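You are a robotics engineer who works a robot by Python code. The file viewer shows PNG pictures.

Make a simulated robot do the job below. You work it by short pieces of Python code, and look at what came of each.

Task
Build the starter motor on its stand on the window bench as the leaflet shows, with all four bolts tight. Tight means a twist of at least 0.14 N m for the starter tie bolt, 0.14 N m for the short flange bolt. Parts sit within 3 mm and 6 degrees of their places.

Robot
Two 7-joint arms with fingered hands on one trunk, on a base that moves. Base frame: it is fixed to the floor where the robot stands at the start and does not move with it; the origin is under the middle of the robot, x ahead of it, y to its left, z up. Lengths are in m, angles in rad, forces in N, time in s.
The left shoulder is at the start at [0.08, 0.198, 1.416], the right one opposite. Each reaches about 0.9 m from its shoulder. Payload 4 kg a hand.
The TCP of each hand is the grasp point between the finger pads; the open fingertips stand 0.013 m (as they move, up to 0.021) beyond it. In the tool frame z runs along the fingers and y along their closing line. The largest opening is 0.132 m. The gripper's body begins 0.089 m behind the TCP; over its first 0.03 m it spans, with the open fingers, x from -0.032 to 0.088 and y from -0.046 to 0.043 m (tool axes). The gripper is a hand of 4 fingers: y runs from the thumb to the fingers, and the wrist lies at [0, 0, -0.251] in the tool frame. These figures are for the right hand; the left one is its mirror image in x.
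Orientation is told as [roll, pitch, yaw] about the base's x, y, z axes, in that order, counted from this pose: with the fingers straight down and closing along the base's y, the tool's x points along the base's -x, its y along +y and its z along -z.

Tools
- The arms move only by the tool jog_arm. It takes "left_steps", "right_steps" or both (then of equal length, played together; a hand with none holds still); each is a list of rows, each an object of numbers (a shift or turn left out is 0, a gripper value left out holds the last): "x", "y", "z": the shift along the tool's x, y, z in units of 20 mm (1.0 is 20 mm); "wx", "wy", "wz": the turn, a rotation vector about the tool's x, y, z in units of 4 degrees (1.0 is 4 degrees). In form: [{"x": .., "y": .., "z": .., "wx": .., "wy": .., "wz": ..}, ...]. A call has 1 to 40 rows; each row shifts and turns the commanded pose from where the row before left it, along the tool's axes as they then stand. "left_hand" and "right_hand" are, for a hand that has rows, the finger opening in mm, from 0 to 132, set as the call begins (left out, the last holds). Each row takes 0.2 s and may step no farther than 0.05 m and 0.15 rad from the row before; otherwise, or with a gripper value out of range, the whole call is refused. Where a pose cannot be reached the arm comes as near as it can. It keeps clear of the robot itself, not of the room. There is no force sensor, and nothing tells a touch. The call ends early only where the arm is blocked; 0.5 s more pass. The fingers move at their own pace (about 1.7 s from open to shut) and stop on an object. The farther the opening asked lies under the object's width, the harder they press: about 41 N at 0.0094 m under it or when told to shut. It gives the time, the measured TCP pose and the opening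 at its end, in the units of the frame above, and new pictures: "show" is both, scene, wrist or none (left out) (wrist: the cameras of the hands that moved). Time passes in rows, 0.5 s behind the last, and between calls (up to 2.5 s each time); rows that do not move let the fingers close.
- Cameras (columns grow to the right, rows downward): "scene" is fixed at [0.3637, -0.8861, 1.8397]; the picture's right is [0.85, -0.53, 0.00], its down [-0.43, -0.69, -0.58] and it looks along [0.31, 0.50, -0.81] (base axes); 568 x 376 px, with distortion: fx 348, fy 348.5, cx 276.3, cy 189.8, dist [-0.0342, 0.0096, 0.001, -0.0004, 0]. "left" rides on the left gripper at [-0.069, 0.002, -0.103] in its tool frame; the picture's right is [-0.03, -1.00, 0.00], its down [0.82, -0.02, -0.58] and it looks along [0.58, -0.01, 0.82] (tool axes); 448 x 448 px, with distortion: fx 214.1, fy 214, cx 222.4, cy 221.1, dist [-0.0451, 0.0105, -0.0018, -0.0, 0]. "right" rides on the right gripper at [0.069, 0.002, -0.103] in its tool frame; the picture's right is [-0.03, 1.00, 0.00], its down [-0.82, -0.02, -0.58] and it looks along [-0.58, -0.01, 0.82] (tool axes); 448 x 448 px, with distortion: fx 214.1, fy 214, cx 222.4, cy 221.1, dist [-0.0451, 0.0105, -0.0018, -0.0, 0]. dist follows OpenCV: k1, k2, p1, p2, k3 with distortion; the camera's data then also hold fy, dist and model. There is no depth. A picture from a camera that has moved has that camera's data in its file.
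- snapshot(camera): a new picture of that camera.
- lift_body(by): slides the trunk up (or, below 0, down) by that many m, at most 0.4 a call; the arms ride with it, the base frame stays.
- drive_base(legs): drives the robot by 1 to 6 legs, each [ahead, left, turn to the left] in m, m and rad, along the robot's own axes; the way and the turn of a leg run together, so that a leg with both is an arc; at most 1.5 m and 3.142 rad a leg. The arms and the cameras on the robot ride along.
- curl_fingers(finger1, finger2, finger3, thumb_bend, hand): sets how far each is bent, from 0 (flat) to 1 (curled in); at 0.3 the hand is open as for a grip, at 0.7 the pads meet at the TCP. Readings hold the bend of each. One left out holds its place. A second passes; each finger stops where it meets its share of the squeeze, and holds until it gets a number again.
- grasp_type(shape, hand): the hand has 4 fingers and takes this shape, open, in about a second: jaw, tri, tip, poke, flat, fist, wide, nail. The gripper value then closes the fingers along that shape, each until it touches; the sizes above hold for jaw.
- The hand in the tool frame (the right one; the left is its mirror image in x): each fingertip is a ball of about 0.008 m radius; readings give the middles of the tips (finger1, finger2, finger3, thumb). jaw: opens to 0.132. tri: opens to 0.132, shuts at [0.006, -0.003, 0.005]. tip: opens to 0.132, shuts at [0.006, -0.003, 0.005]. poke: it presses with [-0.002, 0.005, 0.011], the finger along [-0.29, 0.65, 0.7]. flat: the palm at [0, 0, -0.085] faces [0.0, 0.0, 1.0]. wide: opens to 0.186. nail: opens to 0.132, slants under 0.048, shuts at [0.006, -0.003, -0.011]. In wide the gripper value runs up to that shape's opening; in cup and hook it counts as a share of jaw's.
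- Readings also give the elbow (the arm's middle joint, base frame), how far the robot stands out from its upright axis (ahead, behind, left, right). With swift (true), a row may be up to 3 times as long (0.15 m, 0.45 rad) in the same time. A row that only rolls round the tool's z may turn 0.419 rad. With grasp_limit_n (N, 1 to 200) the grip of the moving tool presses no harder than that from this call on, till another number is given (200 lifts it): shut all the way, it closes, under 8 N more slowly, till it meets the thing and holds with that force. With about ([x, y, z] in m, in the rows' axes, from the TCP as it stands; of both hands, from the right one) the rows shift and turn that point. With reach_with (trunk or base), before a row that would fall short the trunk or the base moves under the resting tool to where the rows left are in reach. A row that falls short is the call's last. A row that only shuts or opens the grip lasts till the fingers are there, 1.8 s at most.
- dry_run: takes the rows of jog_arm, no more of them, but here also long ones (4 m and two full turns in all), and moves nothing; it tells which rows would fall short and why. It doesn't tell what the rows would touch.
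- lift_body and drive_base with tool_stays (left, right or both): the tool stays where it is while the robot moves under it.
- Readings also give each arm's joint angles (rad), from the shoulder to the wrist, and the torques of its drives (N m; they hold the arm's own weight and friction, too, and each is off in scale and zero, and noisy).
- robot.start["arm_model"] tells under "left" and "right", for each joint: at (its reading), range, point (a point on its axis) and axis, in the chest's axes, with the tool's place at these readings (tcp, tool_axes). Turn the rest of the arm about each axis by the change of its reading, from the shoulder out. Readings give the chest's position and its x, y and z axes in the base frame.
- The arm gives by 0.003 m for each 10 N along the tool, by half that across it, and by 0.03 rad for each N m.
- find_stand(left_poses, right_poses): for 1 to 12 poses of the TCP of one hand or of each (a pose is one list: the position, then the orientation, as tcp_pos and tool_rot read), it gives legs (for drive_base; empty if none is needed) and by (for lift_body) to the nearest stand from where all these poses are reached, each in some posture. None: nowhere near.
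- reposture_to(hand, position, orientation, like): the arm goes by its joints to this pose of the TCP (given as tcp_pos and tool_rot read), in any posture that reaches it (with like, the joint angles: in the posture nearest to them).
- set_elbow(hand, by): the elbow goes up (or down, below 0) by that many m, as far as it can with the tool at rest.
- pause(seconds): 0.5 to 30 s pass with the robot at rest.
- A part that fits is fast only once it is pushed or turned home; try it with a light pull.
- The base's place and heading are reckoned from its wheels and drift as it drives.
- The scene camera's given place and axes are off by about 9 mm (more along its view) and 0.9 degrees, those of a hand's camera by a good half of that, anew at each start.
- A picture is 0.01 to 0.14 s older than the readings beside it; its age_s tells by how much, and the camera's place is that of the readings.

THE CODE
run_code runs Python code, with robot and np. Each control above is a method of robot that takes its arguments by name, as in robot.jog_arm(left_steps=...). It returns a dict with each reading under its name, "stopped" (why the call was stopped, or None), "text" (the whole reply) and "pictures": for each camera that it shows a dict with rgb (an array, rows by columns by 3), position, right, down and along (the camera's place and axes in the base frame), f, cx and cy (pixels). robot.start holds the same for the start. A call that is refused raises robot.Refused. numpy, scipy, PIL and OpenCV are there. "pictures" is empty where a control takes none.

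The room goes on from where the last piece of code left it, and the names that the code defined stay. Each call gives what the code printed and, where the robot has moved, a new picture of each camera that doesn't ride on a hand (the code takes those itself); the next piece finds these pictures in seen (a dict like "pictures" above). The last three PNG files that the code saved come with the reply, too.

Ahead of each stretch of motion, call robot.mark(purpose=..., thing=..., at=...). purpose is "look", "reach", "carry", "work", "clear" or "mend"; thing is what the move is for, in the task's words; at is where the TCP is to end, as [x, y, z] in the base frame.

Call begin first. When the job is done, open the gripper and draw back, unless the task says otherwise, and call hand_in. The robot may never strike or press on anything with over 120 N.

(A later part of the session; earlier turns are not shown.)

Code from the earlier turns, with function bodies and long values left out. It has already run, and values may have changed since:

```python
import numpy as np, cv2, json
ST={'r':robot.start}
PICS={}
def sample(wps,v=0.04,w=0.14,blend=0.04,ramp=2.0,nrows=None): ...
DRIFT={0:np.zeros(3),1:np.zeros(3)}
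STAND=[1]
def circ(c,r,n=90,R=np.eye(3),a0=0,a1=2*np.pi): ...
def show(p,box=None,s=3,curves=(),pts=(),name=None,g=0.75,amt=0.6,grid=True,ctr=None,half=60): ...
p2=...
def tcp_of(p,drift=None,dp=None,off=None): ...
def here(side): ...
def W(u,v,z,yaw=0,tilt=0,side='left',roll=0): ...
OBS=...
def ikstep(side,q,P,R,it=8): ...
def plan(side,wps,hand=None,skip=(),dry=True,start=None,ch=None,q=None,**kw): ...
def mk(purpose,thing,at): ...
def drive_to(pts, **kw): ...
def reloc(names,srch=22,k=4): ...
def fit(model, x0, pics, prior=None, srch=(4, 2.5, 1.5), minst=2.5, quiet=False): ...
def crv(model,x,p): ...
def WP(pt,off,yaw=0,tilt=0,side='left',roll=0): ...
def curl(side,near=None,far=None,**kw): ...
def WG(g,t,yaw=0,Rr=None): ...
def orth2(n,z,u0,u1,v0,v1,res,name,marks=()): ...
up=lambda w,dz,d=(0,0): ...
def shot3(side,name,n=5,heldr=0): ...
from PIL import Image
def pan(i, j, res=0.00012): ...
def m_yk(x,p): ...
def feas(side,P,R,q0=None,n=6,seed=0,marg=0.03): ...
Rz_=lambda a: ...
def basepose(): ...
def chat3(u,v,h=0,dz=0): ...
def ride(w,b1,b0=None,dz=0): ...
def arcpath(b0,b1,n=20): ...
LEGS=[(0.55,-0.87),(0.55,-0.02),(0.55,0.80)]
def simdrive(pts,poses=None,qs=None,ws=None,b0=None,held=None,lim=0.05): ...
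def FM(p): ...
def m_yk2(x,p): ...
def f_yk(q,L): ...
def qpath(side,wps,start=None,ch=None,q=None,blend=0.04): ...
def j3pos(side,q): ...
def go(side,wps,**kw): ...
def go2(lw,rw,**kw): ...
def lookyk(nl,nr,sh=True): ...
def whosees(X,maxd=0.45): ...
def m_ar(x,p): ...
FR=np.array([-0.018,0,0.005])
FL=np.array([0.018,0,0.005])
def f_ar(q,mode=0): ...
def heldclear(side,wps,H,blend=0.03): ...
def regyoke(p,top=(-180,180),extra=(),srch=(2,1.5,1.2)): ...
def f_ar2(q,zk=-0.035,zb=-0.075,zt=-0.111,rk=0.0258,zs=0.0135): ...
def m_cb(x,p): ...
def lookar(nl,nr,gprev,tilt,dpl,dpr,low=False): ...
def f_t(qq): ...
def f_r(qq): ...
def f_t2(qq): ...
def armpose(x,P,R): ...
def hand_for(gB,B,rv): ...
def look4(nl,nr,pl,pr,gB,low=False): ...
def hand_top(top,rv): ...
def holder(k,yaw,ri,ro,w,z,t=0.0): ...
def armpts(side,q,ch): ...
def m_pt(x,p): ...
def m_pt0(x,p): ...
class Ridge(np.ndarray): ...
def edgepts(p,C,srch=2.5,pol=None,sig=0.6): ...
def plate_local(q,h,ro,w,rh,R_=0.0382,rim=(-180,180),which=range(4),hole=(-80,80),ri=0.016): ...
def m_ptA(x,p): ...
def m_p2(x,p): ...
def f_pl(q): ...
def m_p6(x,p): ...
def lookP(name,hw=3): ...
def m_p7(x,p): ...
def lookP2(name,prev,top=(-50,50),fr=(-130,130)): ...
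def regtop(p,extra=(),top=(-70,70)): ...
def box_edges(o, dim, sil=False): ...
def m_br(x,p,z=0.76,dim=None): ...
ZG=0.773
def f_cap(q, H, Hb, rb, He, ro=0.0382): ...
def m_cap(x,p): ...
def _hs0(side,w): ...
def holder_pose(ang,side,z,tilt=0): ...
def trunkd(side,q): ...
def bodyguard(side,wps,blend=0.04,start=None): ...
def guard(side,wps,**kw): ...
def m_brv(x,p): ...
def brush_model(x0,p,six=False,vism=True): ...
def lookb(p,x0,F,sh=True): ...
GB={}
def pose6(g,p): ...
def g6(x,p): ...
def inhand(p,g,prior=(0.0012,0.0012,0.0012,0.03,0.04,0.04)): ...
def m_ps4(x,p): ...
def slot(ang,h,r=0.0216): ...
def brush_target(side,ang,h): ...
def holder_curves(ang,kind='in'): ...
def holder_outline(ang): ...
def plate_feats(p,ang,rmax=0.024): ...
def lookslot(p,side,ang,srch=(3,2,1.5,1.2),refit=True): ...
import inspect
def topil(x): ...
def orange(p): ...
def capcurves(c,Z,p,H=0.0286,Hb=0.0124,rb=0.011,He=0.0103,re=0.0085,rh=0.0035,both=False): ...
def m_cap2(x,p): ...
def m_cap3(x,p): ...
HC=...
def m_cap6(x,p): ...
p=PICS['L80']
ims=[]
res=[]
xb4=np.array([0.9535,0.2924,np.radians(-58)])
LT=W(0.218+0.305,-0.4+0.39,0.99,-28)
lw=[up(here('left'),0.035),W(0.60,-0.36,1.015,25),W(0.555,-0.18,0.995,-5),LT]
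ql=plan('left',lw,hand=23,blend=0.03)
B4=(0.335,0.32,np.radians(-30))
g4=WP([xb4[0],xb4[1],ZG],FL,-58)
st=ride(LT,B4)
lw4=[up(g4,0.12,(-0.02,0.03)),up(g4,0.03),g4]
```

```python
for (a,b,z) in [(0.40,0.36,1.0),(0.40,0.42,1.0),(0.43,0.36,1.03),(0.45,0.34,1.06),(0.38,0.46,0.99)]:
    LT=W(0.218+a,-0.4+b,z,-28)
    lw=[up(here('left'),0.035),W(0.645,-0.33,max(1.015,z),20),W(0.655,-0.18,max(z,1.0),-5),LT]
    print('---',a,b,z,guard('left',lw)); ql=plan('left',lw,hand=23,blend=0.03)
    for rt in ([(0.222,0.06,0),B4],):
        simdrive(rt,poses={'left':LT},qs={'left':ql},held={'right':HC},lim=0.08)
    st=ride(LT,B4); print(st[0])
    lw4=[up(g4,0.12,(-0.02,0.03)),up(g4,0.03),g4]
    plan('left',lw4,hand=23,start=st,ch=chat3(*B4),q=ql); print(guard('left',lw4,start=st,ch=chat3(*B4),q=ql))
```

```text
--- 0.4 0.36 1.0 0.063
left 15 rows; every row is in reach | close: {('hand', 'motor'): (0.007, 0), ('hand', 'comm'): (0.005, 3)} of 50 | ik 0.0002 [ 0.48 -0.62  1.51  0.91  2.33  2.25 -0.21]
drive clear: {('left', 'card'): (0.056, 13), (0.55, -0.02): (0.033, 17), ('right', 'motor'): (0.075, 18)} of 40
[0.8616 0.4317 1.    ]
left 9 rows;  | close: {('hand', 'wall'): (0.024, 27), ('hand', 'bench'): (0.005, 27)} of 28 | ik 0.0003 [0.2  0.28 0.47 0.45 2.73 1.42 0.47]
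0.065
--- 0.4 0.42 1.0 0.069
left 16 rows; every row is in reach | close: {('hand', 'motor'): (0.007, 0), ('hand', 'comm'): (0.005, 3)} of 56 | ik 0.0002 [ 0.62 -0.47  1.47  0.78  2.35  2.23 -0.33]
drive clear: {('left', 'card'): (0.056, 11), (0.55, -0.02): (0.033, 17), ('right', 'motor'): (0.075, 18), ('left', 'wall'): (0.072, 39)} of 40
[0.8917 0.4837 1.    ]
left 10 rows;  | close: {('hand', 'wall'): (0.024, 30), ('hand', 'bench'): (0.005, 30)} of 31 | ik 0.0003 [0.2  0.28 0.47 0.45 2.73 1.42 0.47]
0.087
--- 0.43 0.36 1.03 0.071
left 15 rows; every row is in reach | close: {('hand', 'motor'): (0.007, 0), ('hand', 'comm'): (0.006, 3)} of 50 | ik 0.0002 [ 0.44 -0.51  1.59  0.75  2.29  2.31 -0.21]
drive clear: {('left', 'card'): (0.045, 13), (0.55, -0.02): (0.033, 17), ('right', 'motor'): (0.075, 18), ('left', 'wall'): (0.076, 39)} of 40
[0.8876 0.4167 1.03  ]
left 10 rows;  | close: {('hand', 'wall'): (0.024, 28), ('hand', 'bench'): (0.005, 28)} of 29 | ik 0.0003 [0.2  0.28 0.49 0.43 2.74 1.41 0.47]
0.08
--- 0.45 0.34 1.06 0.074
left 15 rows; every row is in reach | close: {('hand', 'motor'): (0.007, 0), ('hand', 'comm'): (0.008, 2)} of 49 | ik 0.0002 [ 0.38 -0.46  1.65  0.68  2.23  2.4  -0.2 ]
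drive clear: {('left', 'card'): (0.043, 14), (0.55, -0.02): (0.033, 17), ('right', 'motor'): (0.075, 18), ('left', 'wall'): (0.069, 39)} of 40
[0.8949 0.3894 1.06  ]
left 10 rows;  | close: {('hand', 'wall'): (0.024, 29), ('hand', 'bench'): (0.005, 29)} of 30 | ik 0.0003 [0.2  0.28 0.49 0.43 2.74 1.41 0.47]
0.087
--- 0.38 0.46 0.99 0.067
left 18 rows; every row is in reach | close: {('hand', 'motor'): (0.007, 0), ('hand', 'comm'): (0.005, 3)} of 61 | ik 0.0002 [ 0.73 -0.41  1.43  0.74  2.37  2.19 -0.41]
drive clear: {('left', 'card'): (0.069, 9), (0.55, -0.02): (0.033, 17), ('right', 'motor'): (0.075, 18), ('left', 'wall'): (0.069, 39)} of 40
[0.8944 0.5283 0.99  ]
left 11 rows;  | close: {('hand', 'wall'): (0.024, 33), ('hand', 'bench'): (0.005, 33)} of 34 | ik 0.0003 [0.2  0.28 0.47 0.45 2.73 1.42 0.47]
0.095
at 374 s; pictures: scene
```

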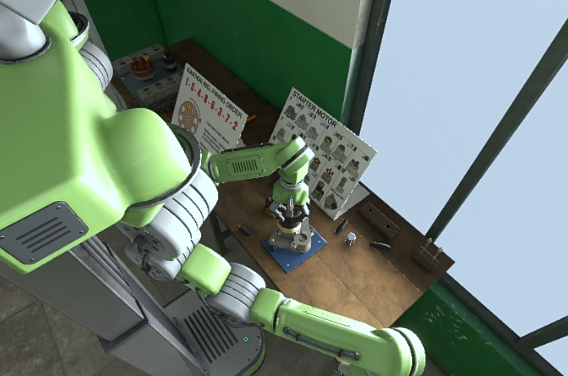

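```python
for (a,b,z,yw) in [(0.40,-0.04,1.075,10),(0.42,0.0,1.075,0),(0.44,0.05,1.075,-10),(0.46,0.10,1.075,-20)]:
    LT=W(0.218+a,-0.4+b,z,yw)
    lw=[up(here('left'),0.04),LT]
    print('---',a,b,z,guard('left',lw)); ql=plan('left',lw,hand=23,blend=0.03)
    for rt in ([(0.222,0.06,0),B4],):
        simdrive(rt,poses={'left':LT},qs={'left':ql},held={'right':HC},lim=0.08)
    st=ride(LT,B4); print(st[0])
    lw4=[W(0.86,0.24,1.075,-45),up(g4,0.2,(-0.01,0.0)),up(g4,0.03),g4]
    plan('left',lw4,hand=23,start=st,ch=chat3(*B4),q=ql); print(guard('left',lw4,start=st,ch=chat3(*B4),q=ql))
```

```text
--- 0.4 -0.04 1.075 0.144
left 8 rows; every row is in reach | close: {('hand', 'motor'): (0.006, 0), ('hand', 'comm'): (0.008, 1)} of 13 | ik 0.0002 [-0.63 -0.39  1.48  0.9   2.03  2.66  1.26]
drive clear: {('left', 'comm'): (0.065, 0), (0.55, -0.02): (0.033, 17), ('right', 'motor'): (0.075, 18), ('left', 'card'): (0.063, 39)} of 40
[0.6614 0.0855 1.075 ]
left 17 rows;  | close: {('hand', 'wall'): (0.024, 58), ('hand', 'bench'): (0.005, 58)} of 59 | ik 0.0003 [0.2  0.28 0.51 0.4  2.74 1.4  0.48]
0.11
--- 0.42 0.0 1.075 0.135
left 9 rows; every row is in reach | close: {('hand', 'motor'): (0.006, 0), ('hand', 'comm'): (0.008, 1)} of 16 | ik 0.0002 [-0.52 -0.43  1.54  0.87  2.07  2.61  1.01]
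drive clear: {('left', 'comm'): (0.077, 0), (0.55, -0.02): (0.033, 17), ('right', 'motor'): (0.075, 18), ('left', 'card'): (0.038, 39)} of 40
[0.6987 0.1101 1.075 ]
left 16 rows;  | close: {('hand', 'wall'): (0.024, 53), ('hand', 'bench'): (0.005, 53)} of 54 | ik 0.0003 [0.2  0.28 0.5  0.4  2.74 1.4  0.48]
0.11
--- 0.44 0.05 1.075 0.124
left 10 rows; every row is in reach | close: {('hand', 'motor'): (0.006, 0), ('hand', 'comm'): (0.008, 1)} of 21 | ik 0.0002 [-0.38 -0.47  1.6   0.83  2.11  2.57  0.74]
drive clear: {(0.55, -0.02): (0.033, 17), ('left', 'card'): (0.035, 32), ('right', 'motor'): (0.075, 18)} of 40
[0.7411 0.1434 1.075 ]
left 15 rows;  | close: {('hand', 'wall'): (0.024, 48), ('hand', 'bench'): (0.005, 48)} of 49 | ik 0.0003 [0.2  0.28 0.5  0.41 2.74 1.4  0.48]
0.11
--- 0.46 0.1 1.075 0.114
left 11 rows; every row is in reach | close: {('hand', 'motor'): (0.007, 0), ('hand', 'comm'): (0.008, 1)} of 26 | ik 0.0002 [-0.24 -0.47  1.64  0.77  2.15  2.52  0.47]
drive clear: {(0.55, -0.02): (0.033, 17), ('left', 'card'): (0.035, 26), ('right', 'motor'): (0.075, 18)} of 40
[0.7834 0.1766 1.075 ]
left 13 rows;  | close: {('hand', 'wall'): (0.024, 43), ('hand', 'bench'): (0.005, 43)} of 44 | ik 0.0003 [0.2  0.27 0.5  0.41 2.74 1.41 0.48]
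0.11
at 374 s; pictures: scene
```

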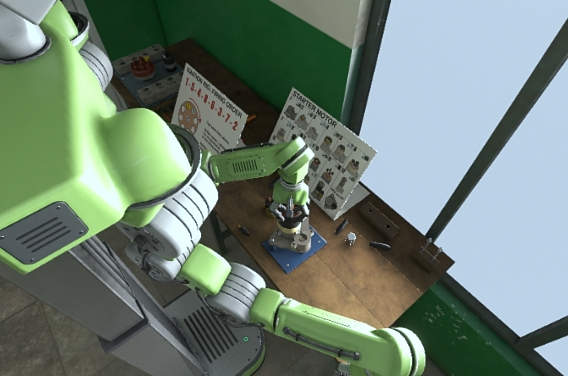

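```python
LT=W(0.218+0.46,-0.4+0.10,1.075,-20)
lw=[up(here('left'),0.04),LT]
mk('clear','carbon brush',LT[0])
r=go('left',lw,blend=0.03,ramp=3.0)
B4=(0.345,0.315,np.radians(-30)); rt=[(0.222,0.06,0),B4]
b=simdrive(rt,held={'right':HC},lim=0.08)
```

```text
left 12 rows; at [ 0.6776 -0.2986  1.0723] err mm [-0.4  1.4 -2.7] deg [0.11 0.   0.27] grip 0.0229 q [-0.237, -0.452, 1.585, 0.859, 2.042, 2.641, 0.368] t 377.1
drive clear: {(0.55, -0.02): (0.032, 25), ('left', 'card'): (0.032, 26), ('right', 'motor'): (0.076, 20)} of 40
at 377 s; pictures: scene
```

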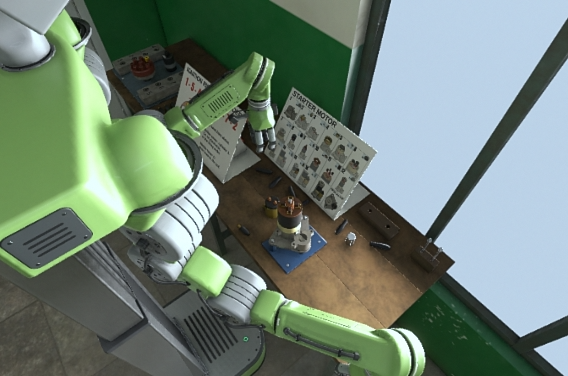

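```python
p=shot3('left','L136'); show(p,s=2,name='a.png',curves=[circ([0.665,-0.355,0.84],0.027,30)])
mk('reach','carbon brush',g4[0])
r=drive_to(rt); print(r['stopped'],r['t'],basepose(),here('left')[0])
```

```text
a.png L136 box (0, 0, 448, 448) s 2
stand 12 chest [0.353  0.3142 1.4217] heading -0.432
None 382.2 [ 0.3501  0.3161 -0.5422] [0.7981 0.1696 1.0727]
at 382 s; pictures: scene, a.png
```

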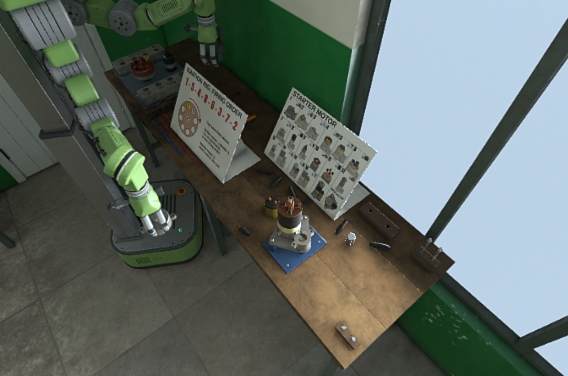

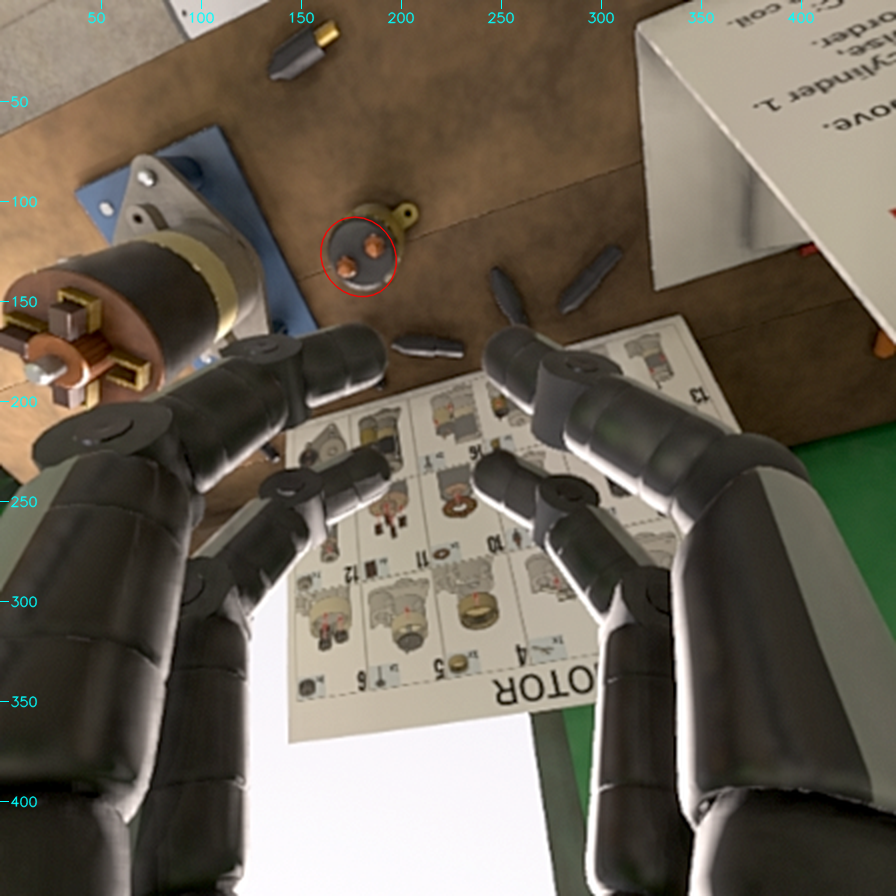

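```python
p=shot3('left','L137'); p2=shot3('right','R93',heldr=0.06)
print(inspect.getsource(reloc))
Image.fromarray(np.hstack([show(p,s=2,pts=[[xb4[0],xb4[1],0.778],[0.857,0.29,0.768],[0.86,0.10,0.77],[0.7437,0.30,1.026]]),show(p2,s=2)])).save('a.png')
```

```text
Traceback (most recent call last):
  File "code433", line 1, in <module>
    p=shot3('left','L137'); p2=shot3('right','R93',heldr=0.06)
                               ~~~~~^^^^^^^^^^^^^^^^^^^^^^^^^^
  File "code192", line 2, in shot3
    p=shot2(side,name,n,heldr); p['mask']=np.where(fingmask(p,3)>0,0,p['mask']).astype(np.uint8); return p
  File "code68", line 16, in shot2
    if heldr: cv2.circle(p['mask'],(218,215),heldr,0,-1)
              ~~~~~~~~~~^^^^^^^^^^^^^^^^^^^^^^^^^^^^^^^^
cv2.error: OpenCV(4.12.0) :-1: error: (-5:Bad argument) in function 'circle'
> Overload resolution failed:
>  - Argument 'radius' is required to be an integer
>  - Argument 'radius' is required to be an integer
at 382 s; pictures: none, as the robot has not moved
```

```python
p=PICS['L137']; p2=shot3('right','R93',heldr=110)
Image.fromarray(np.hstack([show(p,s=2,pts=[[xb4[0],xb4[1],0.778],[0.857,0.29,0.768],[0.86,0.10,0.77],[0.7437,0.30,1.026]]),show(p2,s=2)])).save('a.png')
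```

```text
at 382 s; pictures: a.png
```

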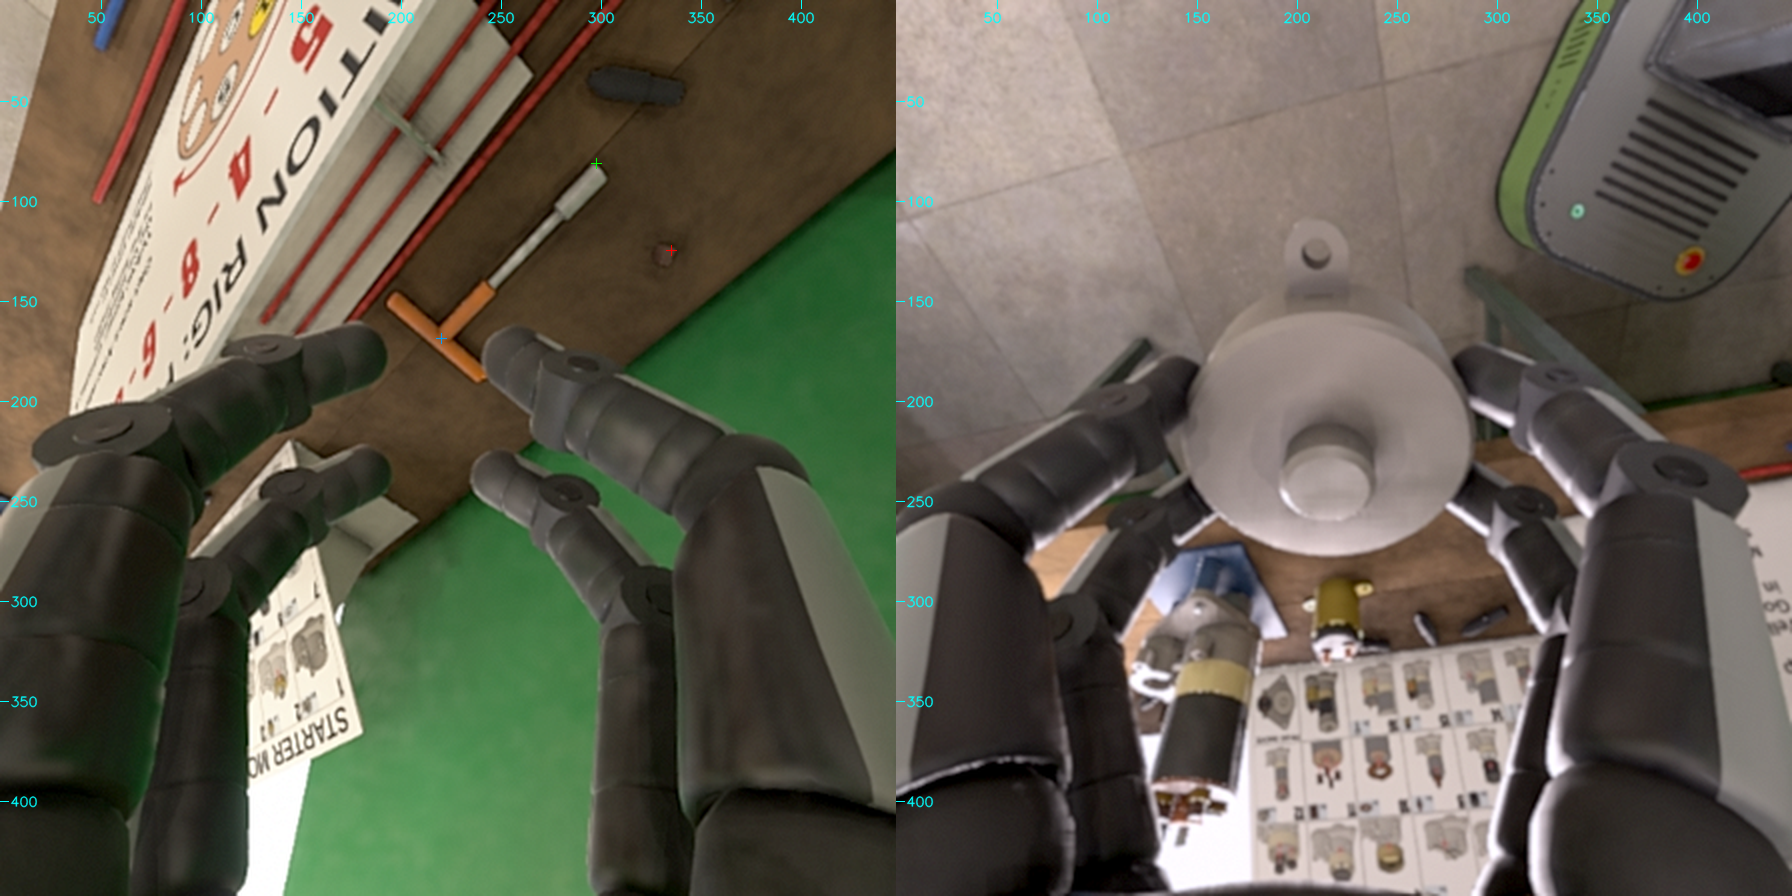

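```python
reloc(['L137'],srch=10); print(DRIFT[STAND[0]],basepose())
p=PICS['L137']
orth2('L137',0.768,0.76,1.0,0.06,0.36,0.0003,'a.png',marks=[(xb4[0],xb4[1])])
```

```text
L137 [('R53', 22, [4.4, -0.2]), ('R46', 0, None), ('L43', 0, None), ('L32', 0, None)]
L137 [('R53', 22, [0.1, 0.1]), ('R46', 0, None), ('L32', 0, None), ('L43', 0, None)]
drift 12 [14.9  4.3 21.3]
L137 [ 0.   0.  -0.1  0.6 -0.2  0.1]
[0.0149 0.0043 0.0213] [ 0.3481  0.3125 -0.5257]
at 382 s; pictures: a.png
```

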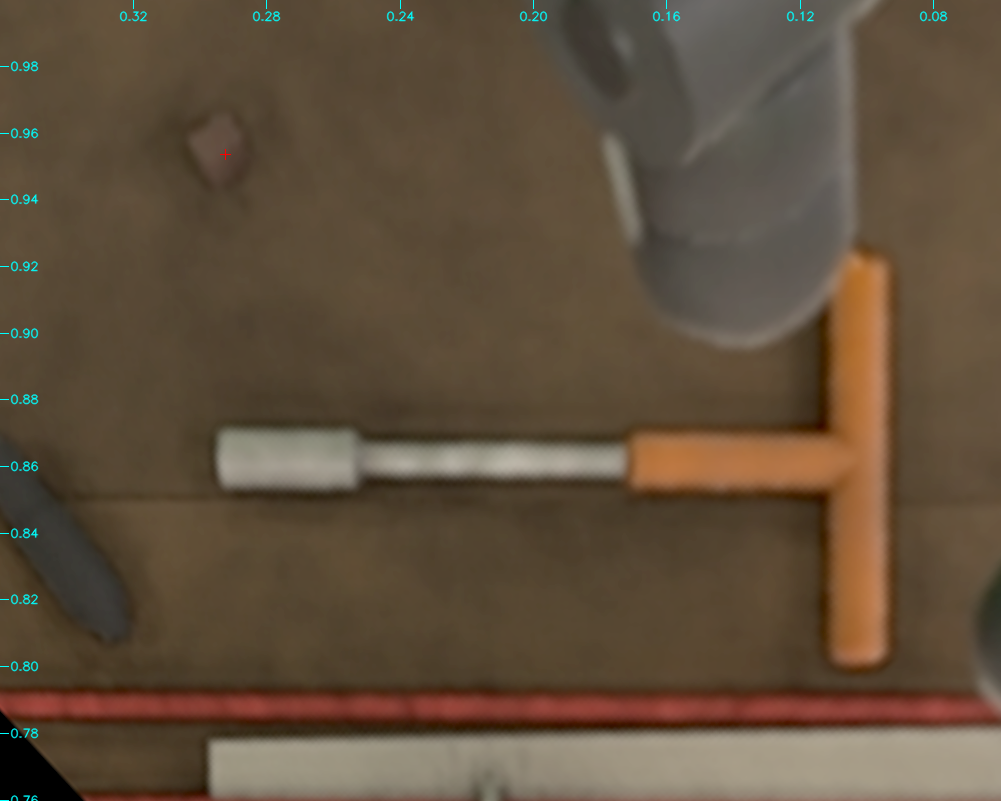

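```python
WR0=dict(c=np.array([0.862,0.102,0.769]),L=0.192)
OBS['wrench']=('box',np.array([0.862,0.198,0.769]),np.eye(3),np.array([0.009,0.097,0.009])); OBS['whandle']=('box',np.array([0.8625,0.102,0.769]),np.eye(3),np.array([0.063,0.009,0.009]))
xb4=np.array([0.9535,0.2940,np.radians(-58)]); g4=WP([xb4[0],xb4[1],ZG],FL,-58)
lw4=[W(0.865,0.245,1.06,-54),up(g4,0.16,(-0.008,0.0)),up(g4,0.03)]
print(guard('left',lw4)); q=plan('left',lw4+[g4],hand=23,blend=0.05)
r=go('left',lw4,blend=0.05,ramp=3.0)
```

```text
0.106
left 13 rows; every row is in reach | close: {('hand', 'wall'): (0.024, 40), ('hand', 'bench'): (0.005, 40), ('hand', 'wrench'): (0.027, 40)} of 41 | ik 0.0002 [0.22 0.16 0.55 0.56 2.7  1.52 0.42]
left 13 rows; at [0.9446 0.3076 0.8104] err mm [ 0.7 -1.7  2.4] deg [-0.05 -0.17  0.  ] grip 0.0229 q [0.222, 0.082, 0.621, 0.707, 2.632, 1.686, 0.351] t 386.1
at 386 s; pictures: scene
```

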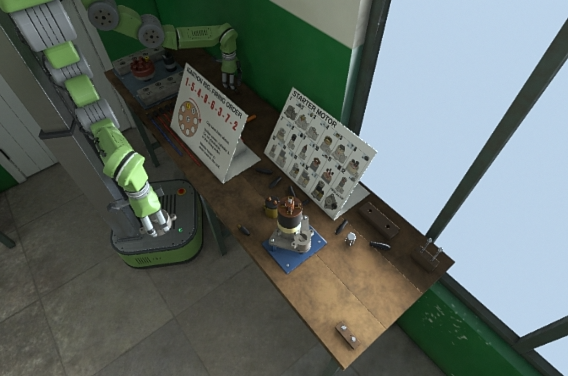

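```python
p=shot3('left','L138'); 
b=show(p,s=2,pts=[[xb4[0],xb4[1],0.778]])
x,a=lookb(p,xb4,FL); xb4n=x
Image.fromarray(np.hstack([a,b[:800,:800]])).save('a.png')
```

```text
fit [  954.9   293.4 -1044.4] +- [ 0.14  0.16 25.51] rms px 0.23 n 42
L138 pinch point off (tool mm) [-0.64 -1.13 32.41] yaw -59.8
at 386 s; pictures: a.png
```

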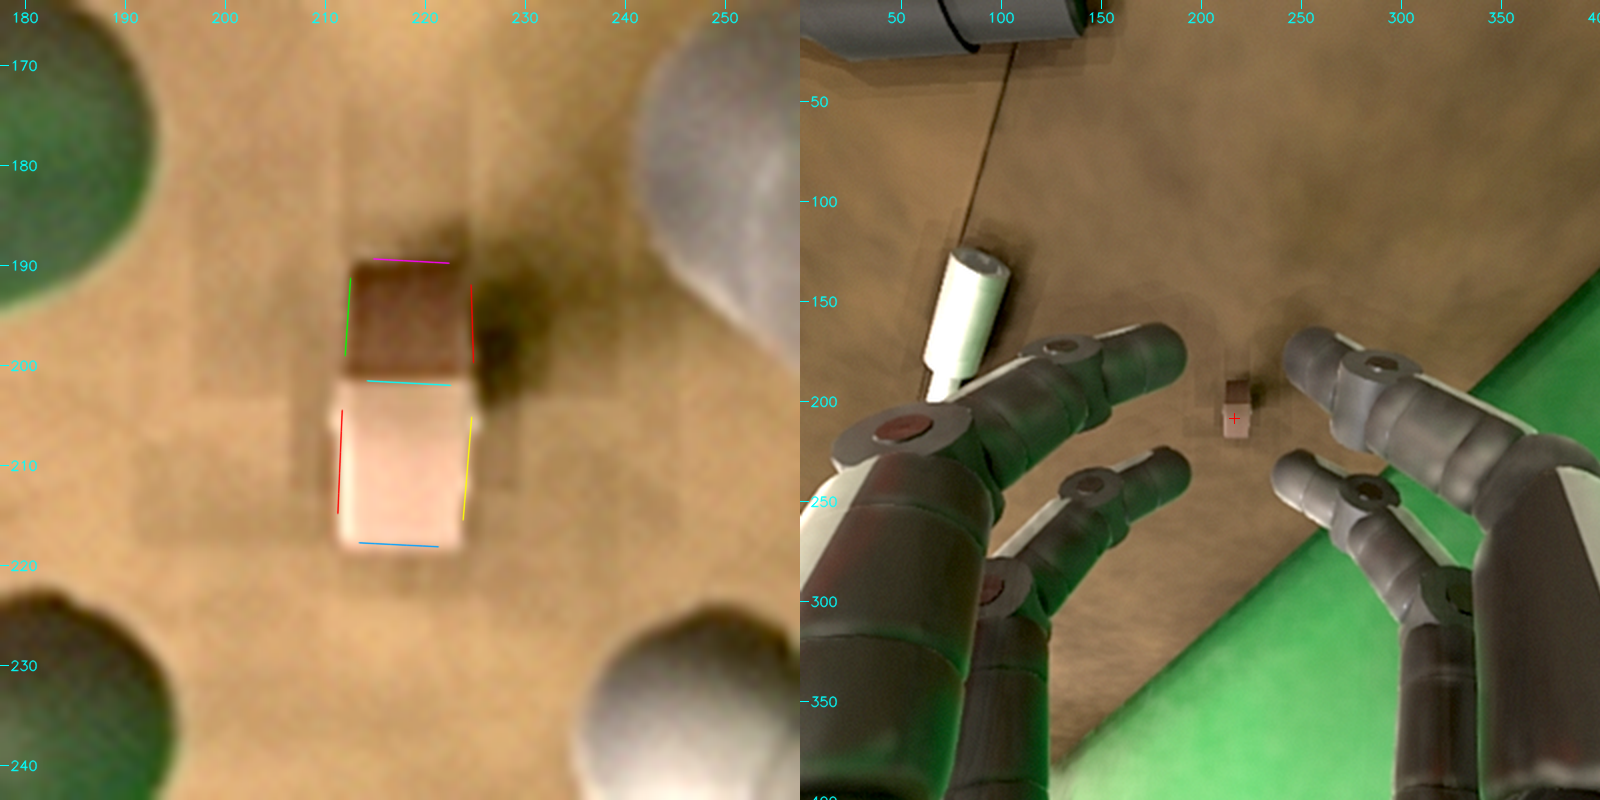

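```python
g4=WP([xb4n[0],xb4n[1],ZG],FL,-59.3)
r=go('left',[g4],v=0.012)
```

```text
left 5 rows; at [0.9436 0.309  0.7785] err mm [-2.1  0.1  0.5] deg [0.15 0.07 0.4 ] grip 0.0229 q [0.223, 0.169, 0.501, 0.639, 2.683, 1.56, 0.384] t 387.6
at 388 s; pictures: scene
```

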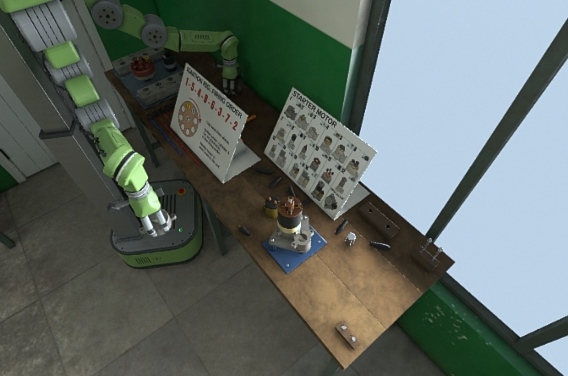

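```python
p=shot3('left','L139',n=8); x,a=lookb(p,xb4n,FL); xb4m=x
b=show(p,ctr=[0.862,0.29,0.769],half=40,s=10)
Image.fromarray(np.hstack([a,b[:800,:800]])).save('a.png')
show(PICS['L138'],ctr=[0.862,0.285,0.769],half=35,s=12,name='b.png');
```

```text
fit [  954.    293.5 -1013.3] +- [ 0.15  0.18 25.46] rms px 0.33 n 40
L139 pinch point off (tool mm) [ 0.63 -0.87  0.48] yaw -58.1
b.png L138 box (49, 106, 119, 176) s 12
at 388 s; pictures: a.png, b.png
```

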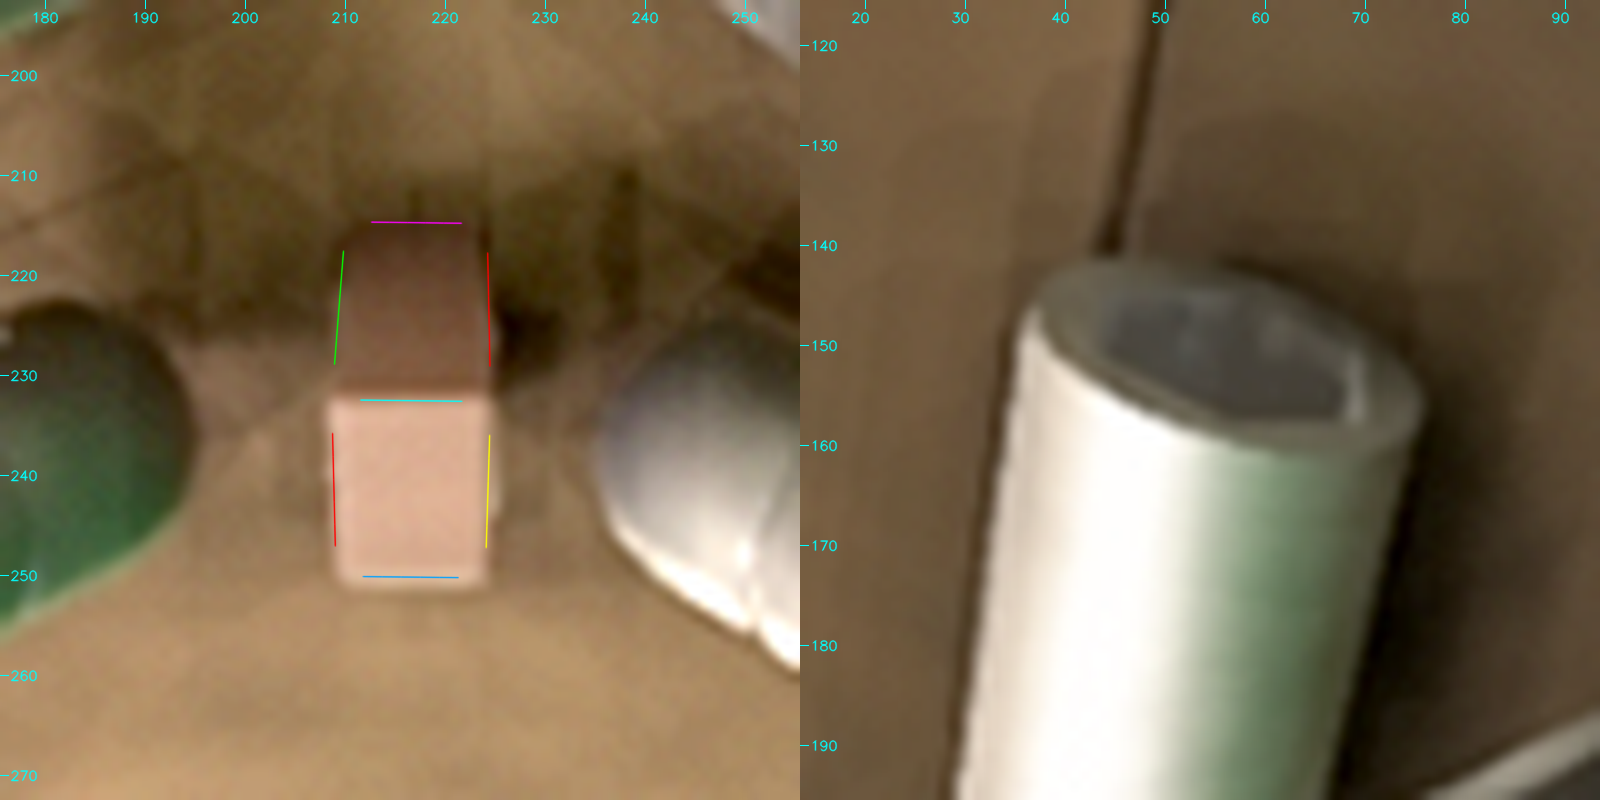

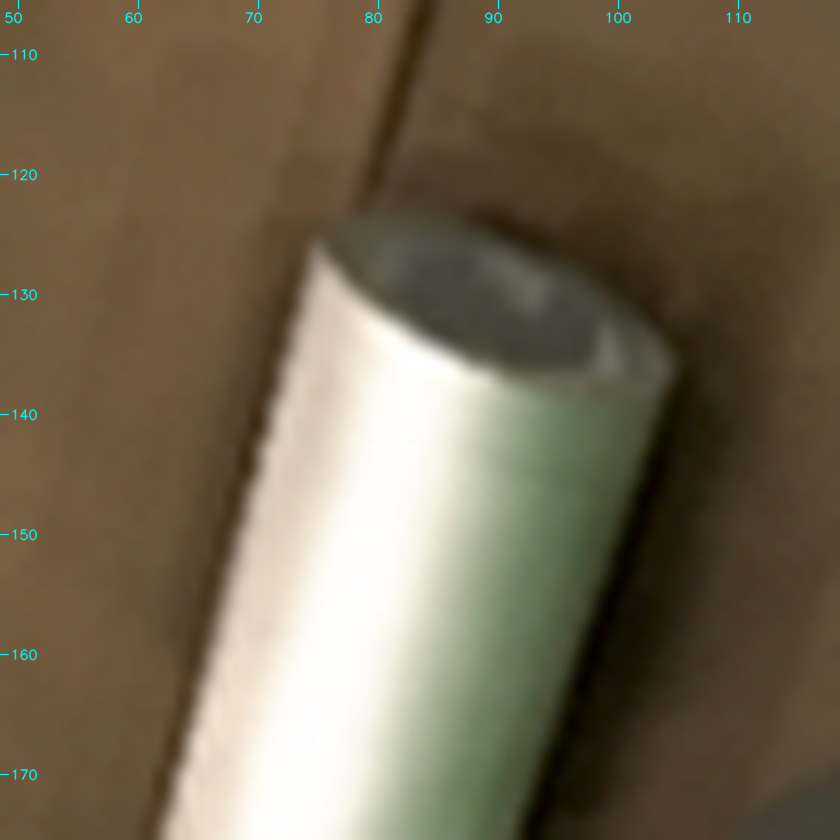

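```python
r=curl('left',far=0.76)
```

```text
left tips [[-0.0179, 0.0185, 0.0049], [0.0187, 0.011, 0.0017], [0.0181, -0.0109, 0.0031], [-0.0188, -0.0199, 0.0051]] bend [0.63, 0.7, 0.7, 0.63] shape fingers grip 0.0237 t 388.9
at 389 s; pictures: scene
```

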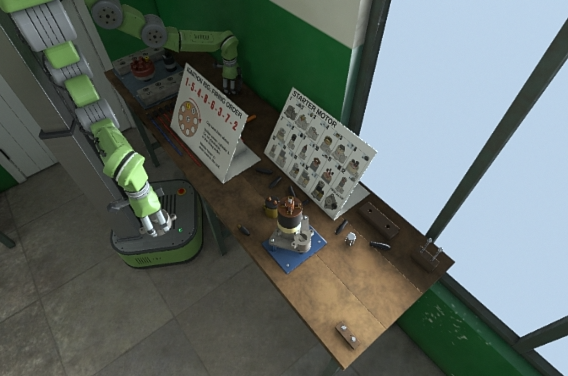

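```python
p=shot3('left','L140'); P,R=tcp_of(p)
g0=(R.T@(np.array([xb4m[0],xb4m[1],0.76])-P),R.T@Rz_(xb4m[2]))
GB['left'],a=inhand(p,g0); Image.fromarray(a).save('a.png')
HB=np.array([np.r_[GB['left'][0]+GB['left'][1]@np.array([0,0,z]),0.008] for z in (0.008,0.012)])
# stand at the motor: left puts brush 4 at 45 deg, right puts cap
c,yw=slot(45,0.015,0.0226); tl=WG(GB['left'],c,yaw=yw); print(tl[0],yw)
for BM in [(0.218,-0.40,0),(0.218,-0.45,0),(0.24,-0.45,0)]:
    b0=basepose()
    LT=W(*ride(W(0.218+0.46,-0.4+0.10,1.08,0),b0,(0.218,-0.4,0))[0],-115)
    lw=[up(here('left'),0.16,(-0.008,0)),W(0.87,0.25,1.07,-95),LT]
    print(guard('left',lw)); ql=plan('left',lw,hand=16,blend=0.04); heldclear('left',lw,HB)
    simdrive([(0.222,0.06,0),BM],poses={'left':LT},qs={'left':ql},held={'right':HC,'left':HB},lim=0.08)
    st=ride(LT,BM); print(st[0])
    l2=[up(tl,0.04,(0.01,0.02)),up(tl,0.01),tl]
    plan('left',l2,hand=16,start=st,ch=chat3(*BM),q=ql); print(guard('left',l2,start=st,ch=chat3(*BM),q=ql))
```

```text
fit [  953.7   293.2   761.  -1015.6     1.2   -17.4] +- [ 0.49  0.65  0.82 22.36 20.71 21.25] rms px 0.35 n 41
L140 bottom in tool [18.8  -0.33 17.44] rot change (tool, deg) [0.9 0.5 0.1] [[0.0187, 0.011, 0.0017], [0.0181, -0.0109, 0.0031]]
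[ 0.6723 -0.4464  0.9961] -135.16776308725935
0.106
left 14 rows; every row is in reach | close: {('hand', 'wall'): (0.026, 0), ('hand', 'bench'): (0.015, 0)} of 43 | ik 0.0002 [-0.25 -0.45  1.66  0.78  2.06  2.62 -0.75]
held clear {'bench': (0.006, 0)}
drive clear: {('left', 'card'): (0.036, 9), (0.55, -0.02): (0.031, 12), ('right', 'motor'): (0.071, 21)} of 40
[ 0.678 -0.3    1.08 ]
left 10 rows;  | close: {('hand', 'comm'): (0.006, 17), ('hand', 'motor'): (0.011, 17)} of 18 | ik 0.0002 [-0.6  -0.15  1.3   0.64  2.31  2.26 -1.02]
0.119
0.106
left 14 rows; every row is in reach | close: {('hand', 'wall'): (0.026, 0), ('hand', 'bench'): (0.015, 0)} of 43 | ik 0.0002 [-0.25 -0.45  1.66  0.78  2.06  2.62 -0.75]
held clear {'bench': (0.006, 0)}
drive clear: {('left', 'card'): (0.036, 9), (0.55, -0.02): (0.031, 12), ('right', 'motor'): (0.071, 21)} of 40
[ 0.678 -0.35   1.08 ]
left 10 rows;  | close: {('hand', 'comm'): (0.006, 15), ('hand', 'motor'): (0.011, 15)} of 16 | ik 0.0001 [-0.5  -0.3   1.41  0.69  2.31  2.27 -1.12]
0.118
0.106
left 14 rows; every row is in reach | close: {('hand', 'wall'): (0.026, 0), ('hand', 'bench'): (0.015, 0)} of 43 | ik 0.0002 [-0.25 -0.45  1.66  0.78  2.06  2.62 -0.75]
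held clear {'bench': (0.006, 0)}
drive clear: {('left', 'card'): (0.036, 9), (0.55, -0.02): (0.024, 30), ('right', 'motor'): (0.07, 21)} of 40
[ 0.7  -0.35  1.08]
left 10 rows;  | close: {('hand', 'comm'): (0.006, 15), ('hand', 'motor'): (0.011, 15)} of 16 | ik 0.0002 [-0.52 -0.41  1.46  0.75  2.3   2.28 -1.11]
0.118
at 389 s; pictures: scene, a.png
```

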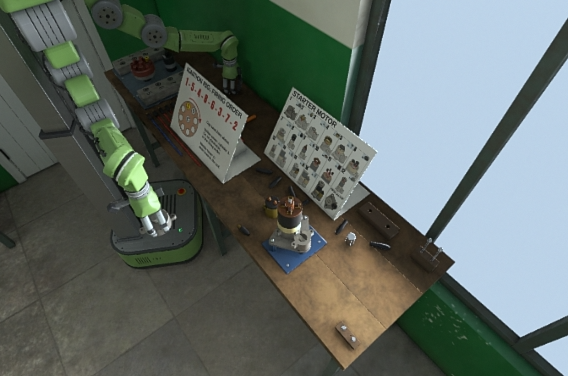

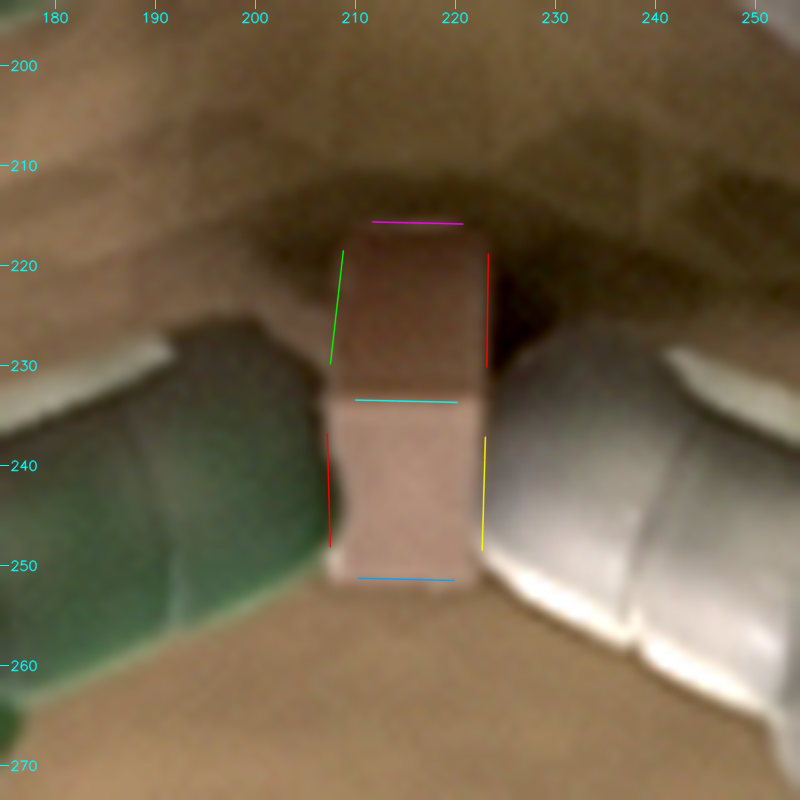

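```python
def legclear(b):
    return round(min(np.linalg.norm(np.maximum(np.abs(Rz_(-b[2])[:2,:2]@(np.array(L)-b[:2]))-0.195,0))-0.10 for L in LEGS),3)
def ev(side,wps,st,b,q,hand=16,name=''):
    ch=chat3(*b); fine=sample([st]+list(wps),v=0.01,w=0.08,blend=0.03,ramp=0); C,CR=ch; E=[];G=[];Q=[]
    for P,R in fine:
        q,e=ikstep(side,q,CR.T@(P-C),CR.T@R); E.append(e);G.append(trunkd(side,q));Q.append(q)
    print('  ',name,side,'ikerr %.4f guard %.3f'%(max(E),min(G)),'q',q.round(2),'j3max %.2f j4min %.2f'%(np.array(Q)[:,2].max(),np.array(Q)[:,3].min())); return q
qr0=np.array(ST['r']['right_joint angles'])
for BM in [(0.235,-0.66,np.radians(25)),(0.25,-0.62,np.radians(20)),(0.24,-0.68,np.radians(32)),(0.27,-0.60,np.radians(15))]:
    print(np.round(BM,3),'leg',legclear(np.array(BM)))
    st=ride(LT,BM); ev('left',[up(tl,0.04,(0.01,0.0)),up(tl,0.01),tl],st,BM,ql,name='b4 from %s'%st[0].round(3))
    st=ride(here('right'),BM); cp=W(0.6426,-0.4752,0.984,0,0,'right')
    q=ev('right',[W(0.78,-0.75,1.02,10,0,'right'),up(cp,0.05),cp],st,BM,qr0,name='cap from %s'%st[0].round(3))
    for yp,yi,uu in ((90,0,0.595),(90,180,0.69)):
        pk=WP([0.93,-0.826,0.885],FR,yp,0,'right'); ins=WP([uu,-0.4752,0.984],FR,yi,0,'right')
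        q1=ev('right',[up(cp,0.04),up(pk,0.08),pk],cp,BM,q,name='pick')
        q2=ev('right',[up(pk,0.10),up(ins,0.125),ins],pk,BM,q1,name='insert')
```

```text
[ 0.235 -0.66   0.436] leg 0.028
   b4 from [ 0.61  -0.375  1.08 ] left ikerr 0.0001 guard 0.118 q [-0.46 -0.18  1.4   0.53  2.36  2.18 -1.55] j3max 1.65 j4min 0.47
   cap from [ 0.694 -1.038  0.98 ] right ikerr 0.0002 guard 0.101 q [-0.48 -0.07  0.71  1.37  2.01  2.69  1.35] j3max 1.13 j4min 1.21
   pick right ikerr 0.0003 guard 0.129 q [ 0.52  0.49  0.47  0.52  2.59  1.79 -0.64] j3max 1.07 j4min 0.52
   insert right ikerr 0.0092 guard 0.103 q [-0.62 -0.36  1.07  1.25  2.11  2.56  1.59] j3max 1.66 j4min 0.53
   pick right ikerr 0.0003 guard 0.129 q [ 0.52  0.49  0.47  0.52  2.59  1.79 -0.64] j3max 1.07 j4min 0.52
   insert right ikerr 0.0002 guard 0.136 q [-0.37 -0.12  1.25  0.65  2.35  2.22 -1.56] j3max 1.61 j4min 0.45
[ 0.25  -0.62   0.349] leg 0.043
   b4 from [ 0.648 -0.369  1.08 ] left ikerr 0.0001 guard 0.118 q [-0.47 -0.36  1.49  0.63  2.34  2.21 -1.47] j3max 1.66 j4min 0.57
   cap from [ 0.675 -1.036  0.98 ] right ikerr 0.0002 guard 0.098 q [-0.53 -0.18  0.79  1.4   1.99  2.7   1.3 ] j3max 1.18 j4min 1.21
   pick right ikerr 0.0003 guard 0.120 q [ 0.48  0.49  0.49  0.49  2.59  1.77 -0.68] j3max 1.13 j4min 0.49
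   insert right ikerr 0.0153 guard 0.097 q [-0.68 -0.46  1.1   1.33  2.09  2.59  1.54] j3max 1.66 j4min 0.50
   pick right ikerr 0.0003 guard 0.120 q [ 0.48  0.49  0.49  0.49  2.59  1.77 -0.68] j3max 1.13 j4min 0.49
   insert right ikerr 0.0002 guard 0.126 q [-0.41 -0.22  1.26  0.77  2.31  2.28 -1.64] j3max 1.66 j4min 0.50
[ 0.24  -0.68   0.559] leg 0.03
   b4 from [ 0.577 -0.351  1.08 ] left ikerr 0.0002 guard 0.119 q [-0.53 -0.06  1.32  0.47  2.38  2.15 -1.58] j3max 1.65 j4min 0.42
   cap from [ 0.742 -0.999  0.98 ] right ikerr 0.0002 guard 0.095 q [-0.4  -0.13  0.76  1.38  2.    2.69  1.39] j3max 1.19 j4min 1.21
   pick right ikerr 0.0003 guard 0.113 q [ 0.64  0.34  0.61  0.56  2.56  1.84 -0.66] j3max 1.14 j4min 0.56
   insert right ikerr 0.0121 guard 0.087 q [-0.55 -0.4   1.08  1.29  2.1   2.58  1.63] j3max 1.66 j4min 0.57
   pick right ikerr 0.0003 guard 0.113 q [ 0.64  0.34  0.61  0.56  2.56  1.84 -0.66] j3max 1.14 j4min 0.56
   insert right ikerr 0.0001 guard 0.118 q [-0.28 -0.19  1.27  0.73  2.33  2.26 -1.55] j3max 1.66 j4min 0.51
[ 0.27  -0.6    0.262] leg 0.038
   b4 from [ 0.688 -0.384  1.08 ] left ikerr 0.0001 guard 0.117 q [-0.44 -0.55  1.55  0.78  2.31  2.25 -1.44] j3max 1.66 j4min 0.72
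   cap from [ 0.657 -1.052  0.98 ] right ikerr 0.0002 guard 0.092 q [-0.62 -0.23  0.82  1.42  1.99  2.71  1.3 ] j3max 1.21 j4min 1.21
   pick right ikerr 0.0003 guard 0.117 q [ 0.41  0.45  0.53  0.49  2.59  1.78 -0.7 ] j3max 1.17 j4min 0.49
   insert right ikerr 0.0168 guard 0.098 q [-0.77 -0.5   1.1   1.37  2.08  2.6   1.54] j3max 1.66 j4min 0.50
   pick right ikerr 0.0003 guard 0.117 q [ 0.41  0.45  0.53  0.49  2.59  1.78 -0.7 ] j3max 1.17 j4min 0.49
   insert right ikerr 0.0002 guard 0.122 q [-0.5  -0.24  1.22  0.87  2.27  2.34 -1.68] j3max 1.65 j4min 0.50
at 389 s; pictures: none, as the robot has not moved
```

```python
def ik1(side,w,b,q,dz=0,n=12):
    C,CR=chat3(*b); C=C.copy(); C[2]=1.43+dz
    for i in range(n): q,e=ikstep(side,q,CR.T@(w[0]-C),CR.T@w[1])
    return q,e
out=[]
for u in (0.20,0.215,0.23,0.245):
  for v in (-0.66,-0.68,-0.70,-0.72):
    for h in (22,27,32):
        b=np.array([u,v,np.radians(h)]); lc=legclear(b)
        if lc<0.025: continue
        q1,e1=ik1('right',WP([0.93,-0.806,0.885],FR,90,0,'right'),b,np.array([0.5,0.4,0.5,0.5,2.6,1.8,-0.6]))
        q2,e2=ik1('right',WP([0.595,-0.4752,1.10],FR,0,0,'right'),b,np.array([-0.6,-0.4,1.6,0.9,2.1,2.6,1.6]))
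        q3,e3=ik1('left',tl,b,np.array([-0.46,-0.18,1.4,0.53,2.36,2.18,-1.55]))
        q4,e4=ik1('right',WP([0.69,-0.4752,1.10],FR,180,0,'right'),b,np.array([-0.37,-0.12,1.55,0.5,2.35,2.22,-1.56]))
        if max(e1,e2,e3,e4)<0.001: out.append((u,v,h,lc,q1[3].round(2),q2[2].round(2),q3[3].round(2),q4[3].round(2)))
for o in out: print(o)
```

```text
(0.2, -0.66, 22, np.float64(0.04), np.float64(0.34), np.float64(1.6), np.float64(0.48), np.float64(0.26))
(0.2, -0.66, 27, np.float64(0.053), np.float64(0.33), np.float64(1.62), np.float64(0.43), np.float64(0.3))
(0.2, -0.66, 32, np.float64(0.069), np.float64(0.39), np.float64(1.66), np.float64(0.38), np.float64(0.49))
(0.2, -0.68, 22, np.float64(0.027), np.float64(0.31), np.float64(1.61), np.float64(0.47), np.float64(0.24))
(0.2, -0.68, 27, np.float64(0.037), np.float64(0.34), np.float64(1.6), np.float64(0.42), np.float64(0.27))
(0.2, -0.68, 32, np.float64(0.052), np.float64(0.4), np.float64(1.62), np.float64(0.38), np.float64(0.31))
(0.2, -0.7, 32, np.float64(0.035), np.float64(0.4), np.float64(1.6), np.float64(0.37), np.float64(0.29))
(0.215, -0.66, 22, np.float64(0.031), np.float64(0.35), np.float64(1.61), np.float64(0.52), np.float64(0.28))
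(0.215, -0.66, 27, np.float64(0.044), np.float64(0.41), np.float64(1.63), np.float64(0.47), np.float64(0.32))
(0.215, -0.68, 27, np.float64(0.028), np.float64(0.42), np.float64(1.61), np.float64(0.46), np.float64(0.3))
(0.215, -0.68, 32, np.float64(0.044), np.float64(0.47), np.float64(1.63), np.float64(0.41), np.float64(0.34))
(0.215, -0.7, 32, np.float64(0.027), np.float64(0.47), np.float64(1.61), np.float64(0.4), np.float64(0.31))
(0.23, -0.66, 27, np.float64(0.037), np.float64(0.48), np.float64(1.65), np.float64(0.5), np.float64(0.49))
(0.23, -0.68, 32, np.float64(0.036), np.float64(0.53), np.float64(1.65), np.float64(0.45), np.float64(0.51))
at 389 s; pictures: none, as the robot has not moved
```

```python
BM=(0.218,-0.665,np.radians(28)); b0=basepose()
LT=W(*ride(W(0.218+0.46,-0.4+0.06,1.08,0),b0,(0.218,-0.4,0))[0],-160)
lw=[up(here('left'),0.15,(-0.012,0)),W(0.865,0.24,1.06,-125),LT]
lw[0]=W(*lw[0][0],-75)
lw=[up(here('left'),0.03)]+lw
print(guard('left',lw)); ql=plan('left',lw,hand=16,blend=0.03); heldclear('left',lw,HB)
rt=[(0.222,0.06,0),(0.21,-0.38,0),BM]
simdrive(rt,poses={'left':LT},qs={'left':ql},held={'right':HC,'left':HB},lim=0.08); print(ride(LT,BM)[0])
```

```text
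0.106
left 17 rows; every row is in reach | close: {('hand', 'wall'): (0.025, 0), ('hand', 'bench'): (0.015, 0)} of 45 | ik 0.0002 [-0.35 -0.39  1.66  0.7   2.1   2.58 -1.39]
held clear {'bench': (0.006, 0), 'card': (0.039, 89)}
drive clear: {('left', 'card'): (0.036, 4), (0.55, -0.02): (0.031, 12), ('right', 'motor'): (0.071, 19), (0.55, -0.87): (0.042, 59)} of 60
[ 0.596  -0.3961  1.08  ]
at 389 s; pictures: scene
```

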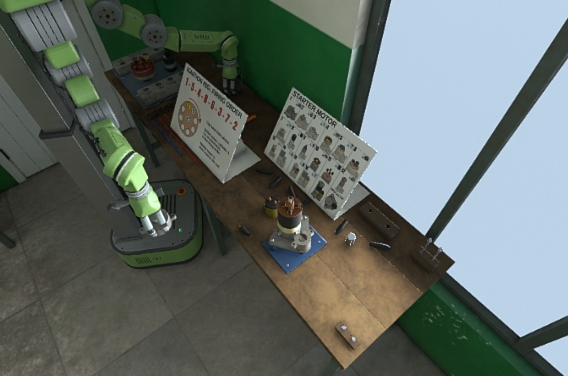

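```python
mk('carry','carbon brush',tl[0])
r=go('left',lw,blend=0.03,ramp=3.0)
```

```text
left 18 rows; at [0.7762 0.1342 1.0793] err mm [ 0.2  0.7 -0.7] deg [-0.12  0.32 -0.15] grip 0.0237 q [-0.337, -0.37, 1.571, 0.812, 2.002, 2.698, -1.506] t 393.7
at 394 s; pictures: scene
```

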